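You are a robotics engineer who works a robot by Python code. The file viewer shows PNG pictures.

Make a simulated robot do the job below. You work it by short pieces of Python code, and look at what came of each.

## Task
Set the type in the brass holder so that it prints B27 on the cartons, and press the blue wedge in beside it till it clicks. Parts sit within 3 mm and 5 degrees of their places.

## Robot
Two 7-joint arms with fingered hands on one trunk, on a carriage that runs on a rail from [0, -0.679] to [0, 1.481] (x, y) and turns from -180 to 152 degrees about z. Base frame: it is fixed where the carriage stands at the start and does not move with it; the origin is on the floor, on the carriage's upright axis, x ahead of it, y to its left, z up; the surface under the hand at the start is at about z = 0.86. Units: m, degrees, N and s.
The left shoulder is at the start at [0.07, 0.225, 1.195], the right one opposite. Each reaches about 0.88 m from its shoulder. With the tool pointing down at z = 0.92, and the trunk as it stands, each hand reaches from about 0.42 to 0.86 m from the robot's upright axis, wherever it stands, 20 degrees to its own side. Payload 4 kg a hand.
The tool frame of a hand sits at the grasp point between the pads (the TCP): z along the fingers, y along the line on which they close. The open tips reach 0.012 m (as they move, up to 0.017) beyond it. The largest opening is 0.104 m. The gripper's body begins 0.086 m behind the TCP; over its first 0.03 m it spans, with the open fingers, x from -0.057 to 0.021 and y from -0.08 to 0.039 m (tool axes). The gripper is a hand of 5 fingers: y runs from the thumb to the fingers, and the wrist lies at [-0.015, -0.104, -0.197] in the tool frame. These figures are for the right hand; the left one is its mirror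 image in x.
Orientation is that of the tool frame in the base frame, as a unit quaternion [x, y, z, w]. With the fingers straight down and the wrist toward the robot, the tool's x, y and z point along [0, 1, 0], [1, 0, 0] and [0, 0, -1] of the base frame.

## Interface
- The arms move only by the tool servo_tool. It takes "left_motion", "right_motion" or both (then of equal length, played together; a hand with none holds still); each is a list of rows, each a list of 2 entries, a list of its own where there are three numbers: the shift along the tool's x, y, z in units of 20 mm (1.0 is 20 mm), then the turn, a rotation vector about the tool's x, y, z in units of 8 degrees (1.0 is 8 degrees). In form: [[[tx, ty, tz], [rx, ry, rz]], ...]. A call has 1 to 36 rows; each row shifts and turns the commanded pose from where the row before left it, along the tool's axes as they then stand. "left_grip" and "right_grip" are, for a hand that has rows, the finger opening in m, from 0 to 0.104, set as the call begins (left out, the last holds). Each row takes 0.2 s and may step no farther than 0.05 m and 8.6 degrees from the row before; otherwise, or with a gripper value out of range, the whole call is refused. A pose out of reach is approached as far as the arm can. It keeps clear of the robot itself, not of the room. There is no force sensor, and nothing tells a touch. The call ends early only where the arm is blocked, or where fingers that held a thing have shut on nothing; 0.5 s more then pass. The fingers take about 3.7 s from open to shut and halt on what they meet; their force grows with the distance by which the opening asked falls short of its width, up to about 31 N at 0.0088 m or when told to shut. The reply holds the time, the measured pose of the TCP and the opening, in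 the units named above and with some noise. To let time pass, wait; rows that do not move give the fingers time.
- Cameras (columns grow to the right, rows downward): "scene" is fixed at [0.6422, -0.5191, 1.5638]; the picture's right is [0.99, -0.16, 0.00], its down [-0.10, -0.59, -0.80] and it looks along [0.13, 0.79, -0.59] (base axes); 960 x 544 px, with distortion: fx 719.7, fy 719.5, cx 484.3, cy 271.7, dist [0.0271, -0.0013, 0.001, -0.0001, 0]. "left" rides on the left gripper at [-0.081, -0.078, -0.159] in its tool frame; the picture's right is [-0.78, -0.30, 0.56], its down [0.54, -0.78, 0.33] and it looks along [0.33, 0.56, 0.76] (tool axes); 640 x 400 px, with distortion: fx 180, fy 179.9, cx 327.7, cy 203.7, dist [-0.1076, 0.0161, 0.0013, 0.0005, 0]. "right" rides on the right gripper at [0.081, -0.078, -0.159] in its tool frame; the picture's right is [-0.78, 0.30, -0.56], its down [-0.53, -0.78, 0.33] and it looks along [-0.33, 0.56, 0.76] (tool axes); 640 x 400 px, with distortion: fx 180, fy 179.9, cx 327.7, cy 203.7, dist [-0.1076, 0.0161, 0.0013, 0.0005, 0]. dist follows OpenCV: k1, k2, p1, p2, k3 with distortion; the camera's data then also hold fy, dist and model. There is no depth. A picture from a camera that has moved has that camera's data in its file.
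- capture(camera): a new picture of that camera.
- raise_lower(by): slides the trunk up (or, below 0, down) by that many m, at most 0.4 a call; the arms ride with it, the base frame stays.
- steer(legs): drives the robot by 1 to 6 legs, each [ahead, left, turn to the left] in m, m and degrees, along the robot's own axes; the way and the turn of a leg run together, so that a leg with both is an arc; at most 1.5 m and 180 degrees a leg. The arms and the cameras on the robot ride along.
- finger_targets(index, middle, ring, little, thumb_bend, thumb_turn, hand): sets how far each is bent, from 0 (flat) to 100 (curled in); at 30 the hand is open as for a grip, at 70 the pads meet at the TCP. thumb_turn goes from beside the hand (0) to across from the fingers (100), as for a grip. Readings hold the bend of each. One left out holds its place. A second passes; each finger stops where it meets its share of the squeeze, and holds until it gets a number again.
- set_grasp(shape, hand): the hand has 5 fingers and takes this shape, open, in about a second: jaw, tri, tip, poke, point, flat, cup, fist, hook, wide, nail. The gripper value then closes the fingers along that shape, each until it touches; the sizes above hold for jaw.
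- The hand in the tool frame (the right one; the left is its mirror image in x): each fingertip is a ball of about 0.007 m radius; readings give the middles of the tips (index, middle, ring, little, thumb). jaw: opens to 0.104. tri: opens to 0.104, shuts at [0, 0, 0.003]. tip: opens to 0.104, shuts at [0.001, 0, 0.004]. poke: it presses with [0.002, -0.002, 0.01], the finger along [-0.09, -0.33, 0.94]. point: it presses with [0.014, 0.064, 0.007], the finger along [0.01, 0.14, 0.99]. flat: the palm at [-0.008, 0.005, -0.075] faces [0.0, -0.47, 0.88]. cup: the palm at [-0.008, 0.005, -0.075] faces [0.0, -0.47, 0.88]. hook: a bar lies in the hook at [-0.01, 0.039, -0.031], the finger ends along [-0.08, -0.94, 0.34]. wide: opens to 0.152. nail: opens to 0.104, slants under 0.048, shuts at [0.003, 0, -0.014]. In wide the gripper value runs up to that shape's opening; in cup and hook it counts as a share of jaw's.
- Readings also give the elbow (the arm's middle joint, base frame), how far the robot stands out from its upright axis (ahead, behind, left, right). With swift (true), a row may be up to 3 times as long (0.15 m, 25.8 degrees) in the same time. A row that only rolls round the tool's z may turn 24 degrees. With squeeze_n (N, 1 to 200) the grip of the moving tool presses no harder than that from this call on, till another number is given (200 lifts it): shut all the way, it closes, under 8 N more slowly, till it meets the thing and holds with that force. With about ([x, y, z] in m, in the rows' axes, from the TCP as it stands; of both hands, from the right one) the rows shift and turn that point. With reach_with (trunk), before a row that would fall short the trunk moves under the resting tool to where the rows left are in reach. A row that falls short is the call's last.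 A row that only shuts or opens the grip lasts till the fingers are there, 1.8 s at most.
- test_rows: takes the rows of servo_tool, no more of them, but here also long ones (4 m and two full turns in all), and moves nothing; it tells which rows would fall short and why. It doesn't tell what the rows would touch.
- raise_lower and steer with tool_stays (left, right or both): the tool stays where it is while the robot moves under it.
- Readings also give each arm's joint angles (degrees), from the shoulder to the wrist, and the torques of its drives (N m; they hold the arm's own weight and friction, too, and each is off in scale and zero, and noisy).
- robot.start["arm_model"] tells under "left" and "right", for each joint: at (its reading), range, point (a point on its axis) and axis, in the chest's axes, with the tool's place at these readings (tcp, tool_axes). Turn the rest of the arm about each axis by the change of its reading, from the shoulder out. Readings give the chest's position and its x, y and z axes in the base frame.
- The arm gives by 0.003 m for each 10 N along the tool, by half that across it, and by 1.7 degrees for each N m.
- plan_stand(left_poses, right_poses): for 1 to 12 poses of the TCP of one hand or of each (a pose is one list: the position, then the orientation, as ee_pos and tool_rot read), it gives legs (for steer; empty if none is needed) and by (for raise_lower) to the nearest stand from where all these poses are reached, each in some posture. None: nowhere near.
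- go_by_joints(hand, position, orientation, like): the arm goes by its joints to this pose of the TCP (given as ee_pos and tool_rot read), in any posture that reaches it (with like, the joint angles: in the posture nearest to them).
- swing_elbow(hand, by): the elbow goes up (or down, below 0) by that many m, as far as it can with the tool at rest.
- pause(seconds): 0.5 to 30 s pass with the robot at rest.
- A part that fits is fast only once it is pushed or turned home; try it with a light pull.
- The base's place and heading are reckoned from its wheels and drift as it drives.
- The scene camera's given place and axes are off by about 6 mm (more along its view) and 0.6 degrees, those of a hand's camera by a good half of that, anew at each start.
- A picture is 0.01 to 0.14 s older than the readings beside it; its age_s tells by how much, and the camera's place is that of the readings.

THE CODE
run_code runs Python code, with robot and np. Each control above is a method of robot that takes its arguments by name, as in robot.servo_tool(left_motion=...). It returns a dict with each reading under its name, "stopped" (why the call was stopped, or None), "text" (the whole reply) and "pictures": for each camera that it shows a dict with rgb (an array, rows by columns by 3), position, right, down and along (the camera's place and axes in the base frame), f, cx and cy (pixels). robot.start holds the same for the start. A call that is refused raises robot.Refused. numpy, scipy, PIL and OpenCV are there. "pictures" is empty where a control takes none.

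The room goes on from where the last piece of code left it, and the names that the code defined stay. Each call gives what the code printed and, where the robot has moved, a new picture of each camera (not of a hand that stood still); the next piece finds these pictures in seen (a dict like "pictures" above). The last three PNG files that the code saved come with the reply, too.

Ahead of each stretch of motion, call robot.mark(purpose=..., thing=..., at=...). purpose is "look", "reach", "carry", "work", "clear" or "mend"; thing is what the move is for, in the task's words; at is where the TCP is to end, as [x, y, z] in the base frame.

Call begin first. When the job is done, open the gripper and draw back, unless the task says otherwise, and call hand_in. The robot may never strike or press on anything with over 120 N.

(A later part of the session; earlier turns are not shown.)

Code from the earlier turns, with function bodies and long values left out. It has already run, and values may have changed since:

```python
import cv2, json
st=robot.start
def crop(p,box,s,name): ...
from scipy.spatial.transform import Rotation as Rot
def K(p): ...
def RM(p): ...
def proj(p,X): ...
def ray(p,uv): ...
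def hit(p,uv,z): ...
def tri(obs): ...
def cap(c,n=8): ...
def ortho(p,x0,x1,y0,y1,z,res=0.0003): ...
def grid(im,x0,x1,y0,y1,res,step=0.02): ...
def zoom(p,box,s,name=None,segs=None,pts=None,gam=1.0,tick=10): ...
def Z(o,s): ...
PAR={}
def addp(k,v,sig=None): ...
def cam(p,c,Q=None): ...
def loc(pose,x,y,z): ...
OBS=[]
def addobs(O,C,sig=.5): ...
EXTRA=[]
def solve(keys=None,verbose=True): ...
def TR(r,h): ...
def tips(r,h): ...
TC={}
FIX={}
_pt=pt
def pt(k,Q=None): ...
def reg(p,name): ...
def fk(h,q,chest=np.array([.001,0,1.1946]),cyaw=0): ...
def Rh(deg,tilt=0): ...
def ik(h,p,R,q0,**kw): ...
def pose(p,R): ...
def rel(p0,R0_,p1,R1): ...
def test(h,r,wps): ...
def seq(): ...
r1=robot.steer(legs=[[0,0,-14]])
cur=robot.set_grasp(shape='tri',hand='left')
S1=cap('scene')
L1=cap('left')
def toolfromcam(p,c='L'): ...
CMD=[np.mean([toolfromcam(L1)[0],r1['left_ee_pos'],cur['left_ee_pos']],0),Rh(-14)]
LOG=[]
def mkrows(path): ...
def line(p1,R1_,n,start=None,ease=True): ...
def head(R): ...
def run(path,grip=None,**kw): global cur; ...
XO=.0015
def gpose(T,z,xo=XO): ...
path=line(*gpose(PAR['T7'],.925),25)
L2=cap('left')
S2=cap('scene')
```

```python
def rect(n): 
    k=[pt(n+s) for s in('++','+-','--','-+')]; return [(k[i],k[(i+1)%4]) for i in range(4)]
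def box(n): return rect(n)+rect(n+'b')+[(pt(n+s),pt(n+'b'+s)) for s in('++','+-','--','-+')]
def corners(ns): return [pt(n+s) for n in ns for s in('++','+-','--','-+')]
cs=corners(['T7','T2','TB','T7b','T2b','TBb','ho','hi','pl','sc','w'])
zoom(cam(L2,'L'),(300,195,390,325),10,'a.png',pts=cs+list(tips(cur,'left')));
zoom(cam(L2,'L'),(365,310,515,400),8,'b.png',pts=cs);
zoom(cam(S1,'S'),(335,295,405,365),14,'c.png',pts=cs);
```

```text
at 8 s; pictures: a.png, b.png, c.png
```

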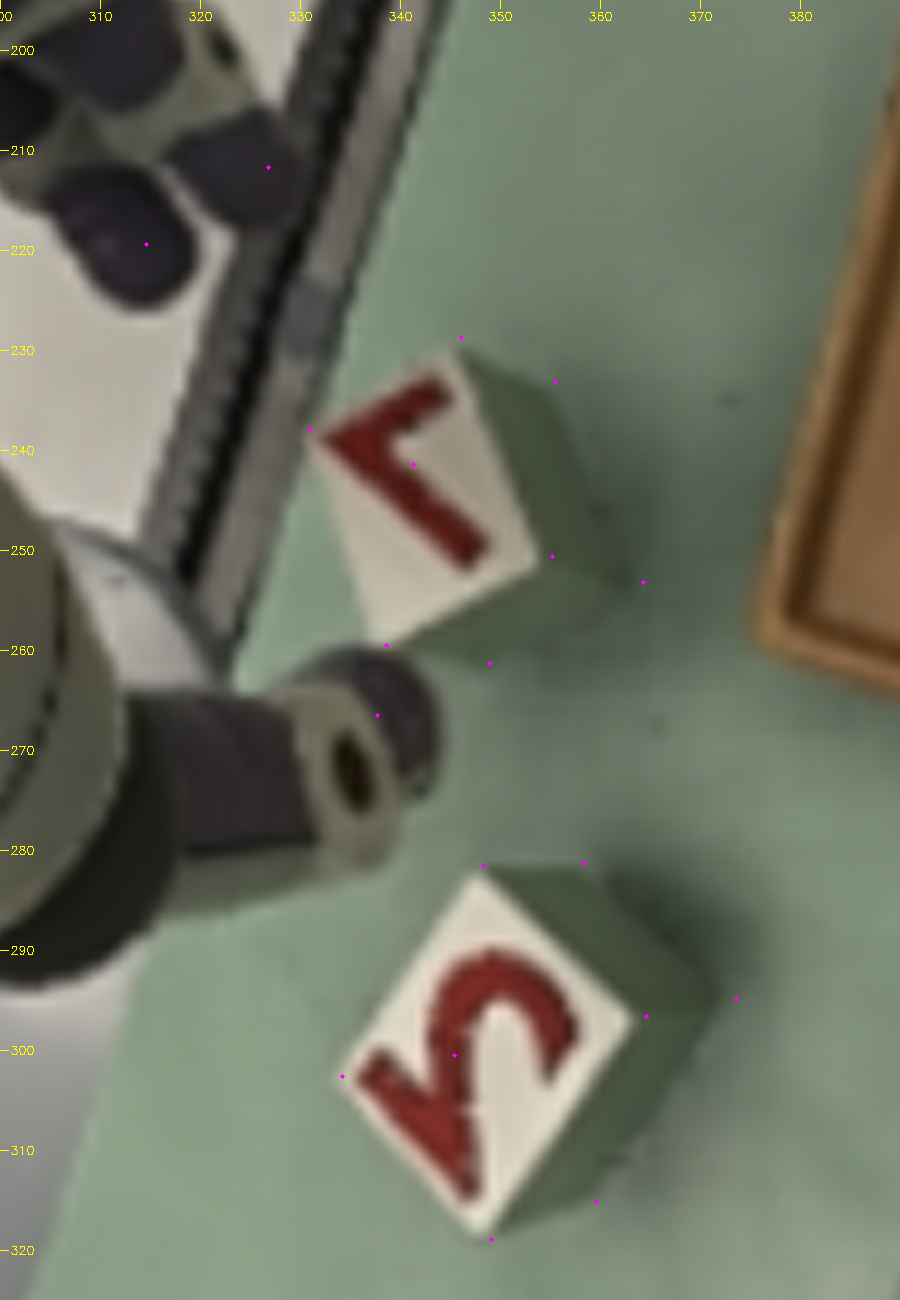

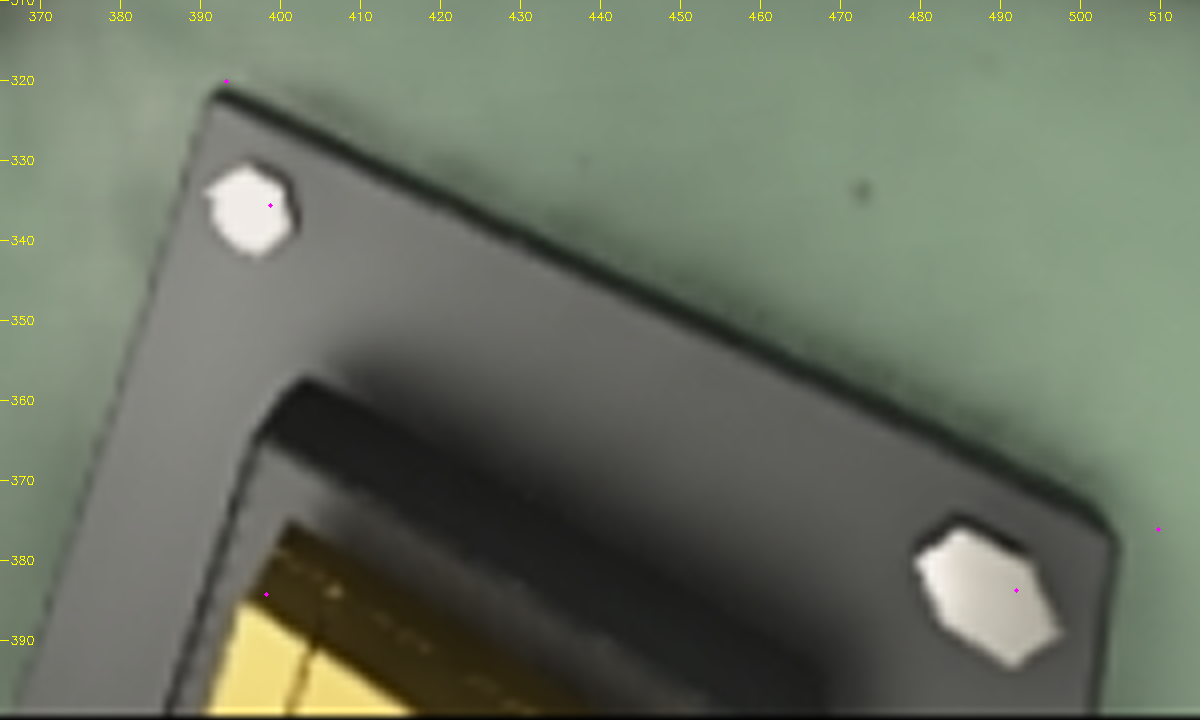

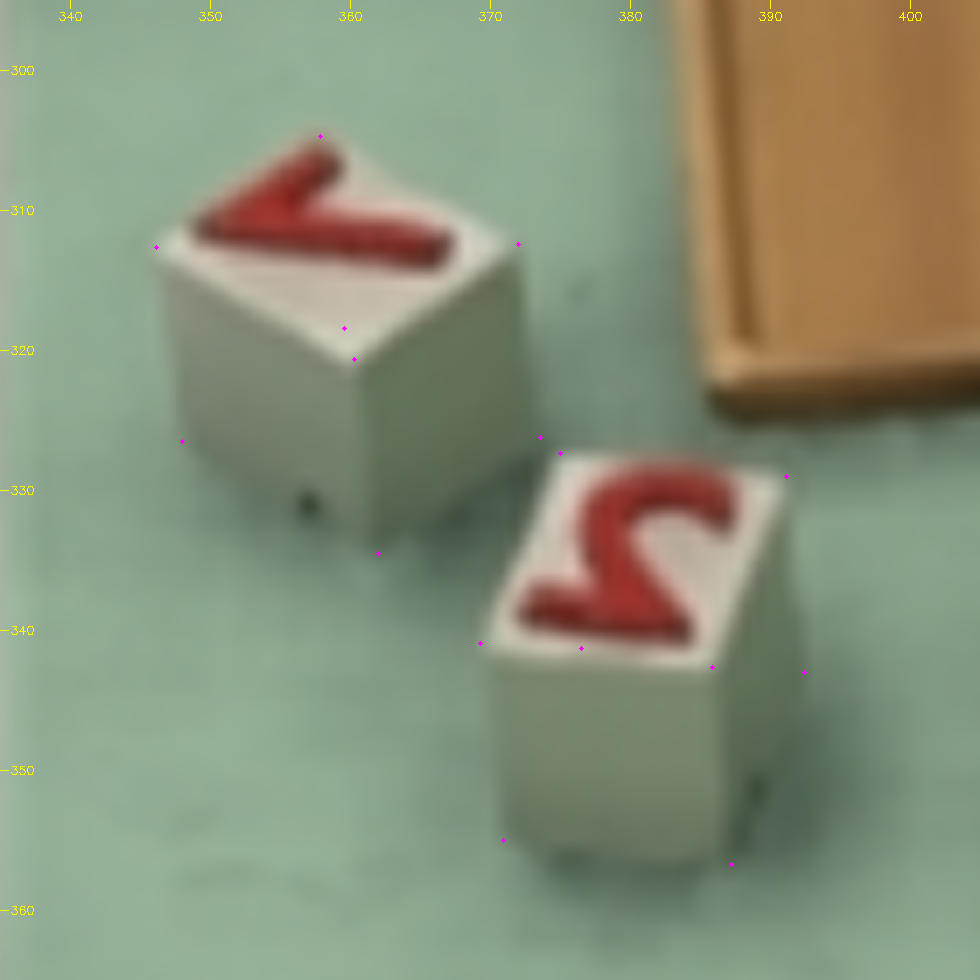

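```python
addp('dr',[0,0,0],[.001,.0015,.004])
_cam=cam
def cam(p,c,Q=None):
    Q=Q or PAR; q=_cam(p,c,Q)
    if p.get('id') in('R0','L0'):
        d=Q['dr']; Rz=cv2.Rodrigues(np.array([0,0,d[2]]))[0]
        q['position']=Rz@q['position']+[d[0],d[1],0]
        for k in('right','down','along'): q[k]=Rz@q[k]
    return q
def pt(k,Q=None):
    Q=Q or PAR
    if k in('s0','s1','s2','s3'): return loc(Q['dr'],*FIX[k])
    if k in FIX: return FIX[k]
    return _pt(k,Q)
reg(L2,'L2')
a=Z((300,195),10);b=Z((365,310),8);s=Z((335,295),14)
addobs({'T7++':dict(L=a(302,433),S=s(152,248)),'T7+-':dict(L=a(451,342)),'T7--':dict(L=a(541,566),S=s(517,245)),'T7-+':dict(L=a(376,653),S=s(354,369)),'T7b+-':dict(L=a(546,388)),'T7b--':dict(L=a(632,590)),'T7b-+':dict(S=s(378,553)),'T7b++':dict(S=s(181,440)),
'T2++':dict(L=a(475,869),S=s(559,452)),'T2+-':dict(L=a(636,1021),S=s(790,474)),'T2--':dict(L=a(483,1245),S=s(716,671)),'T2-+':dict(L=a(329,1078),S=s(478,648)),'T2b++':dict(L=a(577,868)),'T2b+-':dict(L=a(726,1002)),'T2b--':dict(L=a(588,1203),S=s(733,866)),
'pl-+':dict(L=b(209,96)),'pl++':dict(L=b(1116,538)),'sc-+':dict(L=b(250,210)),'sc++':dict(L=b(986,596)),'ho-+':dict(L=b(243,598))},dict(L=L2,S=S1),.4)
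for i,uv in ((0,a(256,170)),(1,a(141,253)),(4,a(369,718))):
    FIX['g%d'%i]=np.array(cur['left_fingertips'][i]); OBS.append((TC['L'],'L','g%d'%i,np.array(uv),.7))
solve()
zoom(cam(L1,'L'),(355,125,450,260),9,'a.png',pts=corners(['T7','T2','ho','pl','sc','w']));
zoom(cam(S2,'S'),(305,245,405,345),10,'b.png',pts=tips(cur,'left'));
zoom(cam(L2,'L'),(340,130,395,185),14,'c.png',pts=corners(['TB','TBb']));
```

```text
rms 0.5485527276853324
cS [ 0.0046  0.008  -0.0007  0.008  -0.     -0.0043] +- [0.0022 0.0025 0.0029 0.0027 0.0022 0.0026] 
cR [ 0.004   0.0021 -0.0006 -0.0078 -0.0004  0.0019] +- [0.001  0.0011 0.0015 0.0042 0.0036 0.0024] 
cL [ 0.004  -0.0017  0.0042 -0.0041  0.0024  0.0026] +- [0.0007 0.0007 0.001  0.0027 0.0027 0.0023] 
zt [0.8621] +- [0.0012] 
H [ 0.7199  0.1689 -0.0026] +- [0.0008 0.0009 0.0028] -0.2
ho [0.0444 0.1072 0.0476] +- [0.0005 0.0005 0.0005] 
hi [0.0301 0.0903] +- [0.0006 0.0007] 
pl [0.0951 0.1686 0.0052] +- [0.0005 0.0006 0.0005] 
sc [0.0761 0.1492 0.0096] +- [0.0004 0.0006 0.0005] 
W [ 0.6886  0.0357 -0.0338] +- [0.0009 0.001  0.0148] -1.9
wd [0.0297 0.0171 0.0243] +- [0.0005 0.0005 0.0007] 
td [0.0298 0.0239 0.0263] +- [0.0002 0.0002 0.0004] 
T7 [0.5991 0.3135 2.3174] +- [0.0008 0.0007 0.0087] 132.8
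T2 [0.6279 0.2585 1.2617] +- [0.0008 0.0007 0.0076] 72.3
TB [ 0.5897  0.4415 -2.0938] +- [0.001  0.001  0.0281] -120.0
dr [-0.0002  0.0001 -0.0024] +- [0.0009 0.0013 0.0019]
at 8 s; pictures: a.png, b.png, c.png
```

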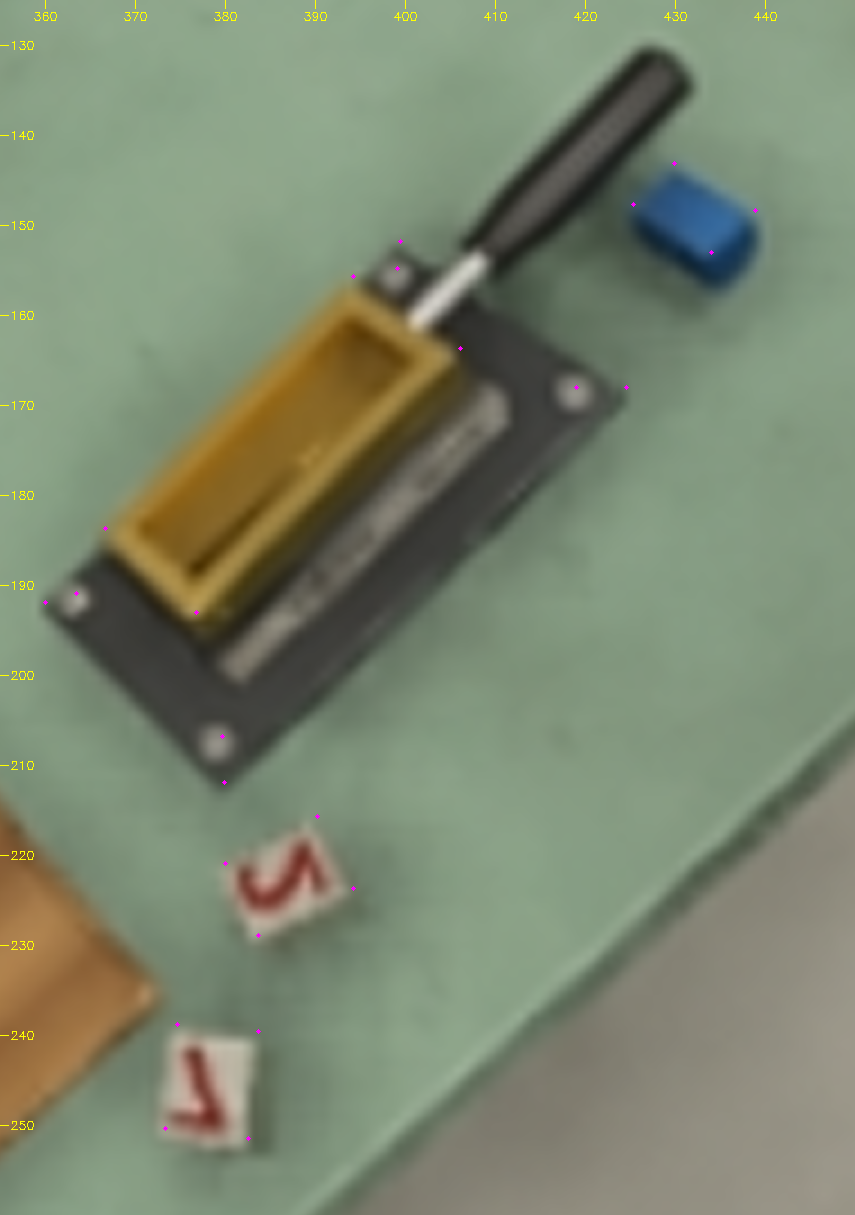

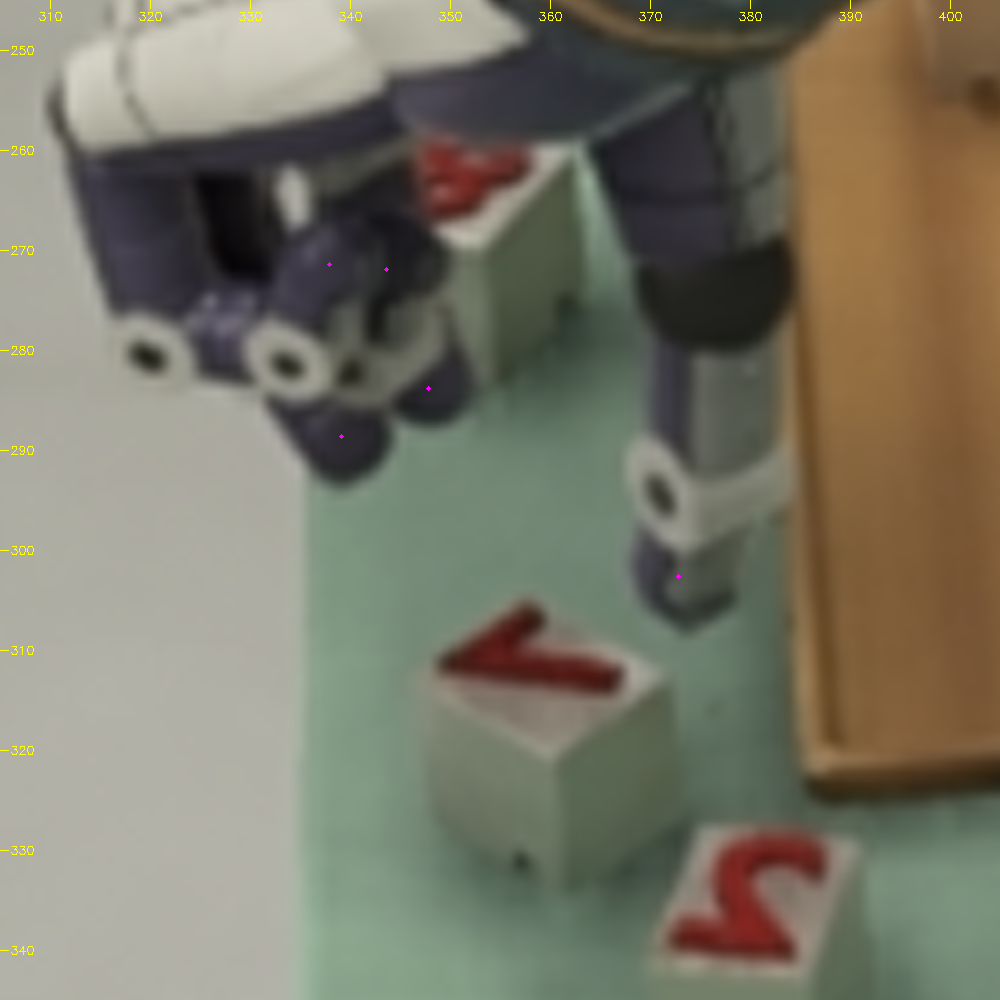

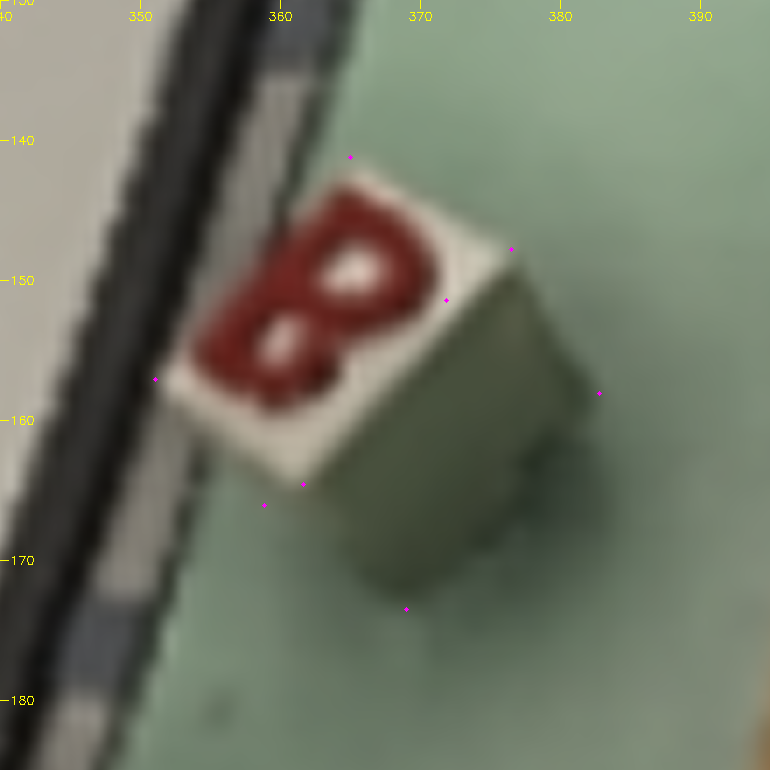

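```python
reg(L1,'L1')
a=Z((355,125),9);c=Z((340,130),14)
addobs({'sc-+':dict(L=a(217,743)),'sc++':dict(L=a(74,600)),'sc+-':dict(L=a(395,275)),'sc--':dict(L=a(574,393)),'pl--':dict(L=a(628,396)),'pl++':dict(L=a(39,607)),'pl-+':dict(L=a(222,793)),'ho++':dict(L=a(102,535)),'ho+-':dict(L=a(349,281)),'ho-+':dict(L=a(195,622))},dict(L=L1),.5)
addobs({'TB++':dict(L=c(298,492)),'TB+-':dict(L=c(153,388)),'TB-+':dict(L=c(515,254)),'TB--':dict(L=c(352,163))},dict(L=L2),.4)
s=Z((305,245),10)
for i,uv in ((0,s(426,381)),(1,s(342,440))):
    FIX['h%d'%i]=tips(cur,'left')[i]; OBS.append((S2,'S','h%d'%i,np.array(uv),.7))
solve(verbose=False); print(PAR['T7'],PAR['zt'],PAR['H'])
XO=-.0005
ZG=PAR['zt'][0]+.0237
p,R=gpose(PAR['T7'],ZG,XO)
robot.mark(purpose='reach',thing='type 7',at=p.tolist())
run(line(p,R,6))
L3=cap('left',4)
run([(p,R)]*3,grip=0.0,squeeze_n=10)
L4=cap('left',4);S4=cap('scene',4)
zoom(cam(L3,'L'),(300,195,380,290),10,'a.png',pts=corners(['T7','T7b']));
zoom(cam(L4,'L'),(300,195,380,290),10,'b.png',pts=corners(['T7','T7b'])+list(tips(cur,'left')));
zoom(cam(S4,'S'),(325,285,405,365),12,'c.png',pts=corners(['T7','T7b'])+list(tips(cur,'left')));
```

```text
[0.5989 0.314  2.3182] [0.8617] [ 0.7199  0.1694 -0.0023]
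stopped None | t 9.4 cmd [0.5985 0.3137 0.8854] meas-cmd mm [-1.3  1.1 -0.3] rot err [ 0.26 -0.02  0.1 ] open 0.0464
 tips [[-0.0094, 0.0302, 0.004], [0.008, 0.0298, 0.0023], [0.0001, -0.0307, 0.0036]] q [91.5, 50.7, -112.9, 74.9, 90.3, -106.0, 169.9] tq [16.34, -0.05, 4.81, -0.5, -0.01, -0.76, 0.09] chest [-0.0004, -0.0007, 1.1942]
stopped None | t 11.6 cmd [0.5985 0.3137 0.8854] meas-cmd mm [-1.5  1.1  0. ] rot err [ 0.26 -0.02  0.1 ] open 0.0262
 tips [[-0.0087, 0.0175, 0.004], [0.0088, 0.0185, 0.0027], [0.0002, -0.0222, 0.0022]] q [91.6, 50.7, -112.9, 75.0, 90.3, -106.0, 170.0] tq [15.98, -1.21, 4.78, -0.64, -0.07, -0.69, 0.05] chest [-0.0005, -0.0007, 1.1942]
at 12 s; pictures: scene, left, a.png, b.png, c.png
```

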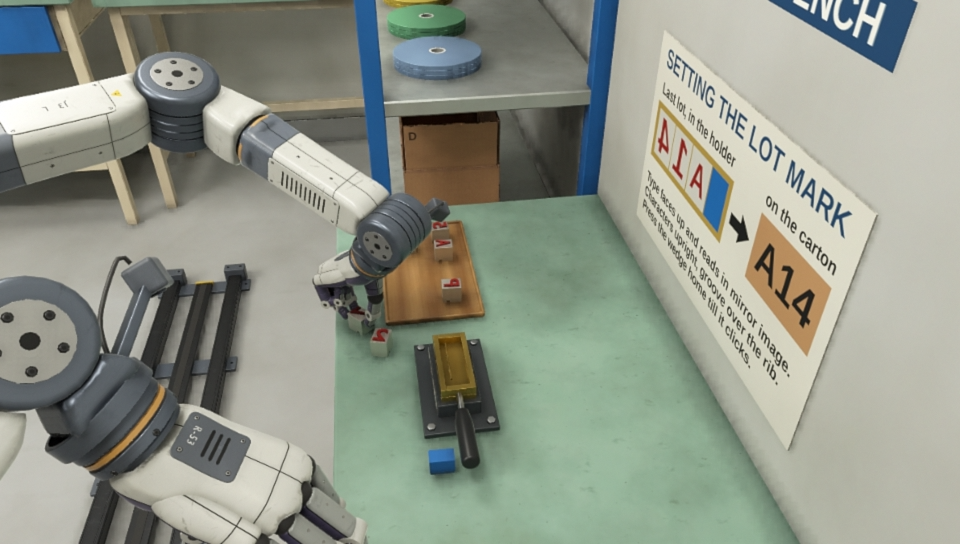

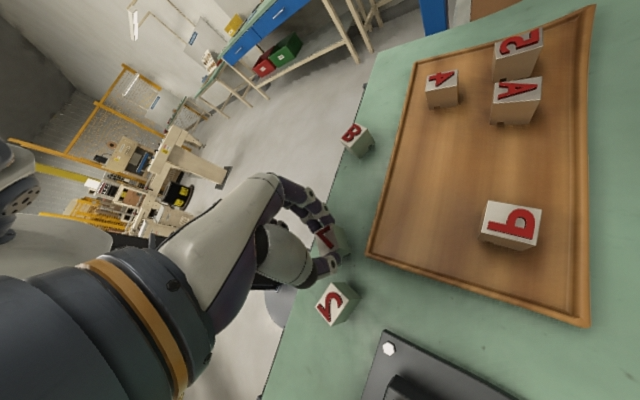

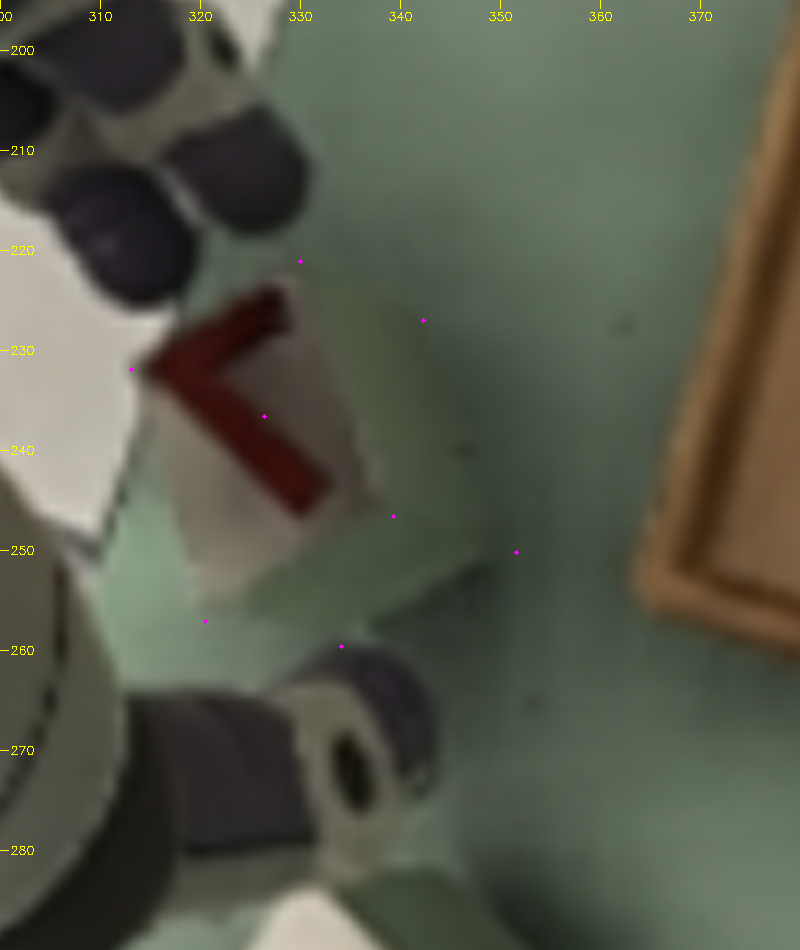

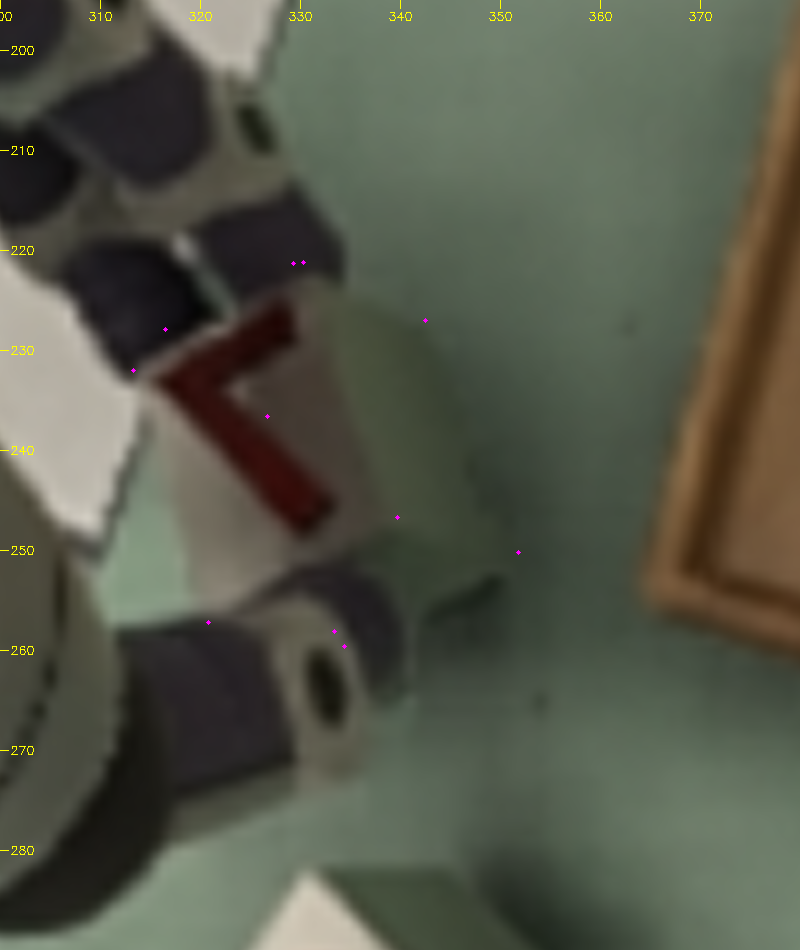

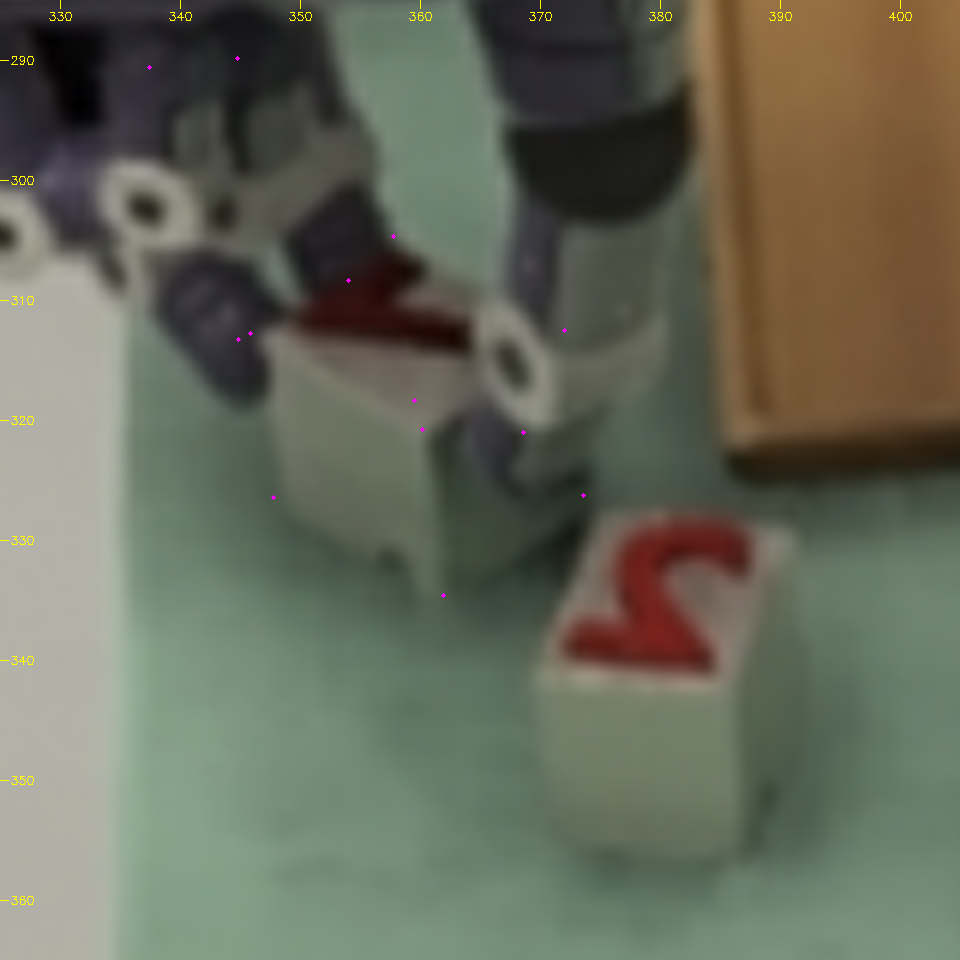

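```python
def ss(t): t=np.clip(t,0,1); return 3*t*t-2*t**3
def arc(p1,R1_,ztop,n,up=.3,down=.3,lag0=.13,lag1=.1):
    p,R=CMD; p1=np.array(p1,float); rv=Rot.from_matrix(R.T@R1_).as_rotvec(); out=[]
    for t in np.linspace(0,1,n+1)[1:]:
        u=np.clip((t-lag0)/(1-lag0-lag1),0,1); u=.25*u+.75*ss(u)
        q=p+(p1-p)*u
        q[2]=p[2]+(ztop-p[2])*ss(t/up)+(p1[2]-ztop)*ss((t-1+down)/down)
        out.append((q,R@Rot.from_rotvec(rv*u).as_matrix()))
    return out
tgt=np.array([.7219,.1995,.940])
path=arc(tgt,Rh(0),.96,30)
print(np.abs(np.array(mkrows(path))).max(0))
robot.mark(purpose='carry',thing='type 7',at=[.7219,.203,.921])
run(path)
L5=cap('left');S5=cap('scene')
cs=corners(['ho','hi','pl','sc','w'])
zoom(cam(L5,'L'),(295,170,435,290),9,'a.png',pts=cs,gam=.7);
zoom(cam(S5,'S'),(410,295,500,405),11,'b.png',pts=cs+list(tips(cur,'left')),gam=.8);
```

```text
[[0.4835 0.3667 0.6195]
 [0.     0.     0.9878]]
stopped None | t 17.9 cmd [0.7219 0.1995 0.94  ] meas-cmd mm [ 0.5 -1.4  1.3] rot err [0. 0. 0.] open 0.0262
 tips [[-0.0081, 0.0185, 0.0044], [0.0088, 0.0185, 0.0027], [0.0002, -0.0222, 0.0022]] q [103.1, 55.6, -118.9, 89.3, 64.0, -49.3, 61.9] tq [15.74, -3.27, 6.5, -1.24, -0.54, 0.44, 0.12] chest [-0.0004, -0.0007, 1.1939]
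at 18 s; pictures: scene, left, a.png, b.png
```

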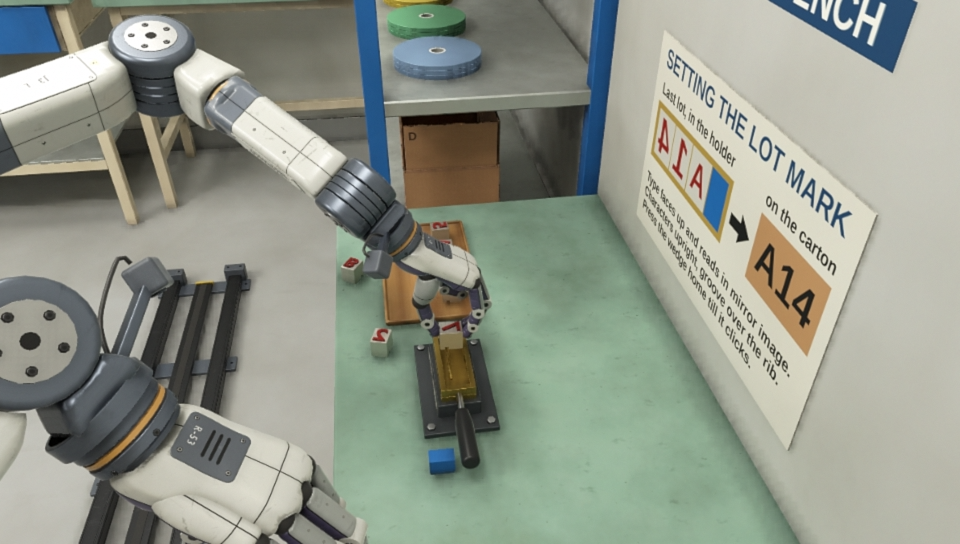

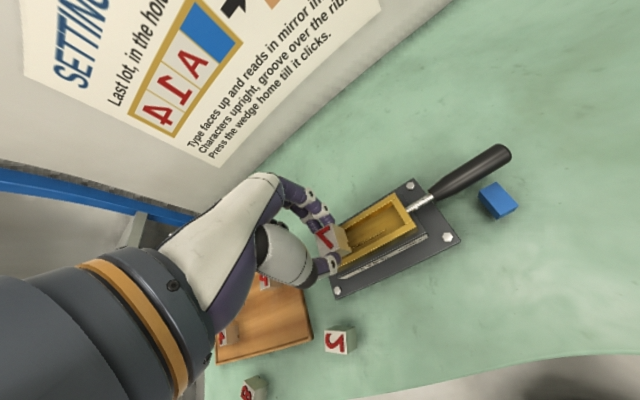

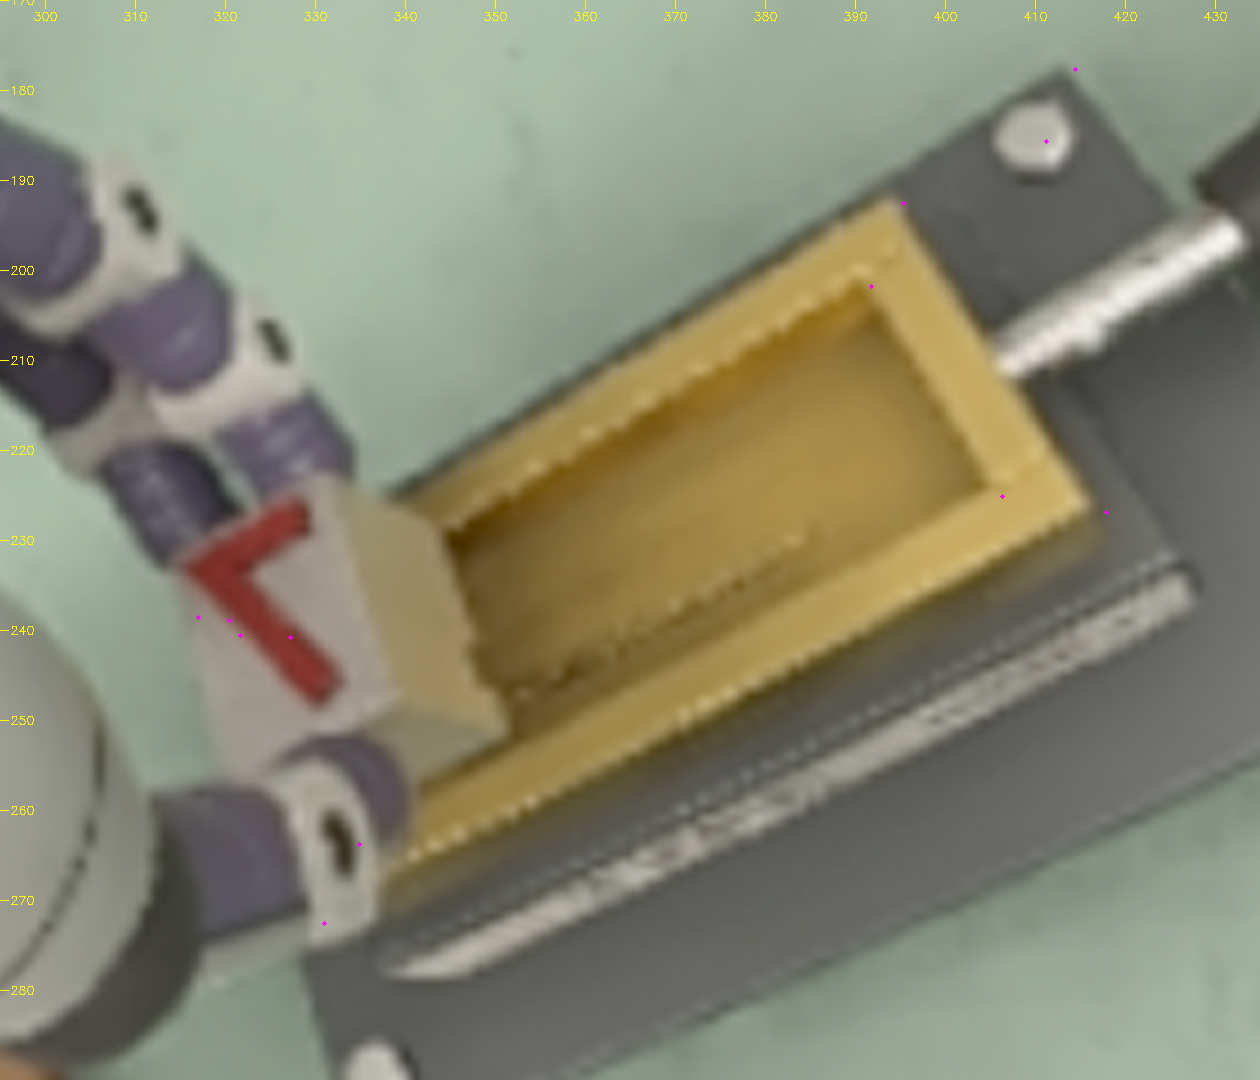

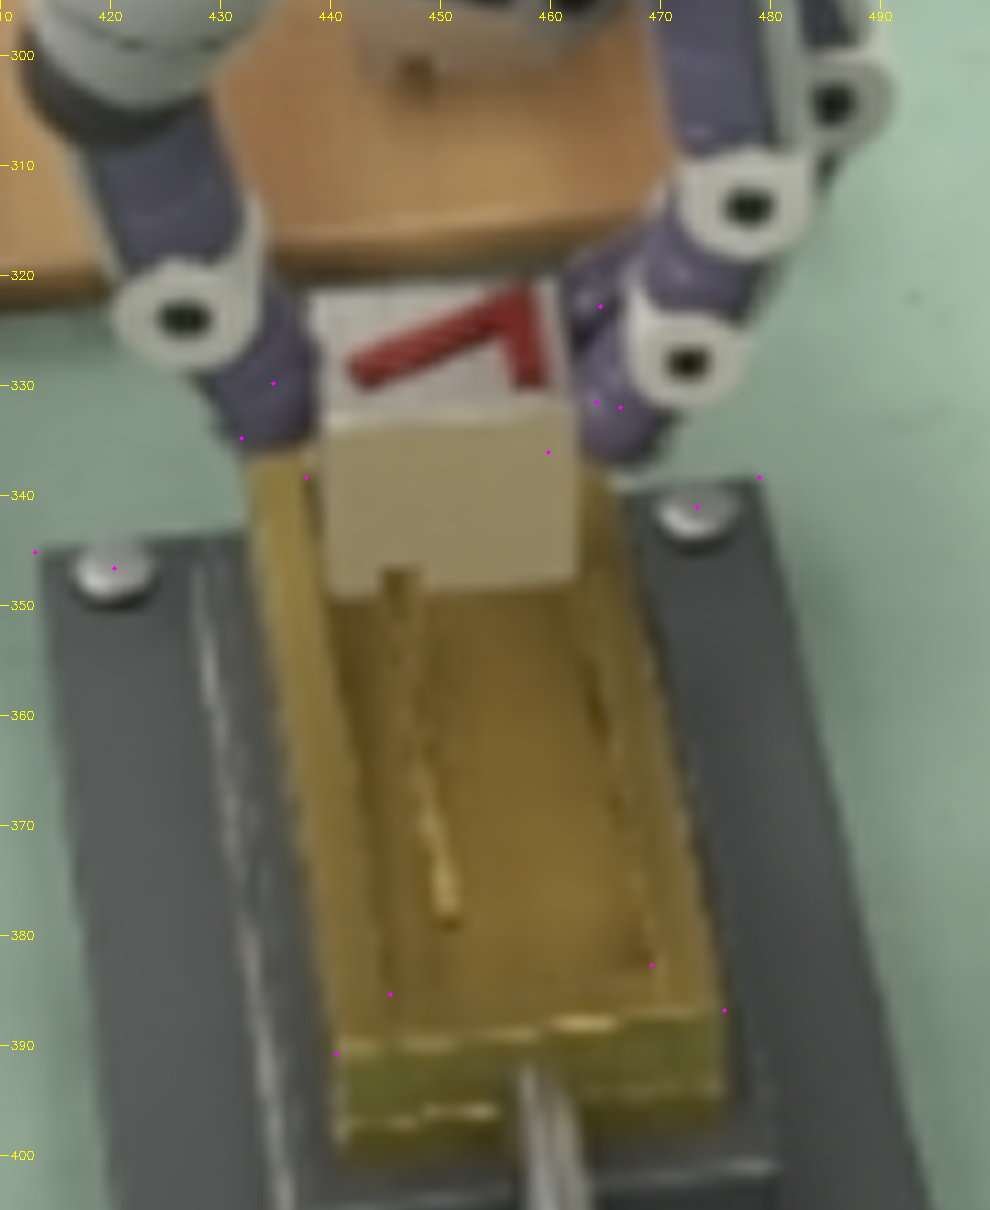

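```python
from scipy.ndimage import map_coordinates, gaussian_filter1d
_pt2=pt
GD={}
def pt(k,Q=None):
    Q=Q or PAR
    if k[0]=='G':
        n=k[:-3]; g=Q[n]; d=Q[GD.get(n,'td')]; sx=.5 if k[-2]=='+' else -.5; sy=.5 if k[-1]=='+' else -.5
        dd=Q['wbd'] if (GD.get(n)=='wd' and k[-3]=='b') else d
        return g[:3]+cv2.Rodrigues(g[3:])[0]@np.array([sx*dd[0],sy*dd[1],d[2]*(k[-3]=='t')])
    return _pt2(k,Q)
EDG={}
def meas_edge(p,c,k0,k1,t0=.12,t1=.88,w=1.8,seg=4.,sig=.3):
    q=cam(p,c);A,B=pt(k0),pt(k1); L=np.linalg.norm(proj(q,A)-proj(q,B))*(t1-t0); n=max(2,min(8,int(L/seg))); out=[]
    im=p['rgb'].astype(float); ds=np.arange(-w-.6,w+.61,.1)
    for i in range(n):
        t=t0+(t1-t0)*(i+np.linspace(0,1,9))/n; uv=proj(q,A+(B-A)*t[:,None]); d=uv[-1]-uv[0]; nr=np.array([-d[1],d[0]])/np.linalg.norm(d)
        P_=uv[:,None,:]+ds[None,:,None]*nr
        x0,y0=np.maximum(P_.reshape(-1,2).min(0).astype(int)-6,0);x1,y1=P_.reshape(-1,2).max(0).astype(int)+7
        pr=np.stack([map_coordinates(im[y0:y1,x0:x1,ch],[P_[...,1]-y0,P_[...,0]-x0],order=3,mode='nearest').mean(0) for ch in range(3)],-1)
        g=np.linalg.norm(gaussian_filter1d(pr,3,axis=0,order=1,mode='nearest'),axis=1)*10
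        j=np.argmax(g[6:-6])+6
        if 6<j<len(ds)-7 and g[j]>6: out.append(uv[4]+ds[j]*nr)
    EDG[(id(p),k0,k1,t0)]=(p,c,k0,k1,np.array(out).reshape(-1,2),sig)
_nc={}
def edgeres(Q):
    res=[np.zeros(0)];cc={}
    for key,(p,c,k0,k1,uv,sig) in EDG.items():
        if not len(uv): continue
        if id(p) not in cc: q=cam(p,c,Q); cc[id(p)]=(q['position'],RM(q))
        if id(uv) not in _nc: _nc[id(uv)]=(uv,np.c_[cv2.undistortPointsIter(uv.reshape(-1,1,2),K(p),np.array(p['dist']),None,None,(3,200,1e-10))[:,0],np.ones(len(uv))])
        o,R=cc[id(p)]; n=R@np.cross(pt(k0,Q)-o,pt(k1,Q)-o); n=n/np.hypot(n[0],n[1])
        res.append(_nc[id(uv)][1]@n*p['f']/sig)
    return np.concatenate(res)
EXTRA[:]=[edgeres]
def epts(p): return [u for e in EDG.values() if e[0] is p for u in e[4]]
def gbox(n): return rect(n+'t')+rect(n+'b')+[(pt(n+'t'+s),pt(n+'b'+s)) for s in('++','+-','--','-+')]
reg(L5,'L5')
a=Z((295,170),9);s=Z((410,295),11)
addp('G5',[.72,.198,.917,0,0,0])
addobs({'sc+-':dict(L=a(1034,136)),'pl+-':dict(L=a(1065,63)),'ho+-':dict(L=a(893,195)),'ho--':dict(L=a(1092,503)),'hi--':dict(L=a(990,485)),'hi+-':dict(L=a(860,277)),
'G5t-+':dict(S=s(304,294)),'G5t++':dict(S=s(553,276),L=a(168,568)),'G5t+-':dict(S=s(577,411),L=a(339,471)),'G5t--':dict(S=s(320,428),L=a(398,703)),'G5b--':dict(S=s(330,599),L=a(512,735)),'G5b+-':dict(S=s(582,583),L=a(441,526))},dict(L=L5,S=S5),.5)
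solve(verbose=False)
def holder_edges_S(p):
    for k0,k1,t0,t1 in (('ho-+','ho--',.2,.95),('ho++','ho+-',.2,.95),('ho-+','ho++',.1,.9),('hi-+','hi--',.05,.95),('hi++','hi+-',.05,.95),('hi-+','hi++',.1,.9),('hi--','hi+-',.1,.9),('ho--','ho+-',.1,.9),('pl-+','pl--',.05,.9),('pl++','pl+-',.05,.95)): meas_edge(p,'S',k0,k1,t0,t1)
def held_edges(n,Lp,Sp):
    for k0,k1,t0,t1 in (('t-+','t--',.15,.85),('t++','t+-',.15,.85),('t-+','t++',.1,.6),('t--','t+-',.1,.9),('b--','b+-',.45,.92),('t--','b--',.3,.9),('t+-','b+-',.4,.9)): meas_edge(Sp,'S',n+k0,n+k1,t0,t1,w=1.4)
    for k0,k1,t0,t1 in (('t++','t-+',.15,.85),('t+-','t--',.15,.85),('b+-','b--',.1,.55),('t+-','b+-',.35,.9),('t--','b--',.15,.85),('b--','b-+',.1,.5),('t++','t+-',.1,.9)): meas_edge(Lp,'L',n+k0,n+k1,t0,t1,w=1.4)
for it in range(2):
    holder_edges_S(S1)
    for k0,k1,t0,t1 in (('ho-+','ho--',.15,.95),('ho++','ho+-',.4,.95),('hi-+','hi--',.3,.95),('hi++','hi+-',.4,.95),('hi--','hi+-',.1,.8),('ho--','ho+-',.05,.35),('ho--','ho+-',.6,.95),('pl-+','pl--',.05,.9),('pl++','pl+-',.8,.97),('pl--','pl+-',.05,.45)): meas_edge(L5,'L',k0,k1,t0,t1)
    held_edges('G5',L5,S5)
    solve(verbose=it==1)
zoom(cam(L5,'L'),(305,185,425,280),11,'a.png',pts=epts(L5),segs=gbox('G5')+rect('hi')+rect('ho'),gam=.7);
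zoom(cam(S5,'S'),(425,312,475,362),18,'b.png',pts=epts(S5),segs=gbox('G5')+rect('hi'),gam=.8);
zoom(cam(S1,'S'),(425,325,485,400),14,'c.png',pts=epts(S1),segs=rect('ho')+rect('hi'),gam=.8);
```

```text
rms 0.6723789603540721
cS [ 0.006   0.005  -0.0016  0.0054 -0.001  -0.0054] +- [0.0018 0.0021 0.0023 0.0021 0.0018 0.0019] 
cR [ 0.0039  0.0021 -0.0006 -0.0075  0.0005  0.0021] +- [0.001  0.0011 0.0015 0.004  0.0035 0.0023] 
cL [ 0.0048 -0.0013  0.0036 -0.0018  0.      0.0024] +- [0.0005 0.0005 0.0007 0.002  0.0019 0.0019] 
zt [0.8616] +- [0.0009] 
H [ 0.7206  0.1695 -0.0011] +- [0.0005 0.0005 0.0021] -0.1
ho [0.0448 0.107  0.0479] +- [0.0002 0.0003 0.0004] 
hi [0.0306 0.0911] +- [0.0002 0.0003] 
pl [0.0962 0.1691 0.0051] +- [0.0003 0.0004 0.0004] 
sc [0.0762 0.1493 0.0099] +- [0.0004 0.0005 0.0005] 
W [ 0.6894  0.0363 -0.0322] +- [0.0006 0.0006 0.0148] -1.8
wd [0.0298 0.017  0.0246] +- [0.0005 0.0005 0.0006] 
td [0.0297 0.0242 0.0265] +- [0.0002 0.0002 0.0003] 
T7 [0.5993 0.3141 2.3193] +- [0.0004 0.0006 0.0086] 132.9
T2 [0.6282 0.2591 1.2623] +- [0.0004 0.0005 0.0075] 72.3
TB [ 0.5899  0.4421 -2.1   ] +- [0.0006 0.0007 0.0152] -120.3
dr [ 0.0001  0.     -0.0009] +- [0.0007 0.0011 0.0016] 
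G5 [ 0.7209  0.1986  0.9143  0.001   0.009  -0.0397] +- [0.0005 0.0006 0.0009 0.0097 0.0106 0.0096]
at 18 s; pictures: a.png, b.png, c.png
```

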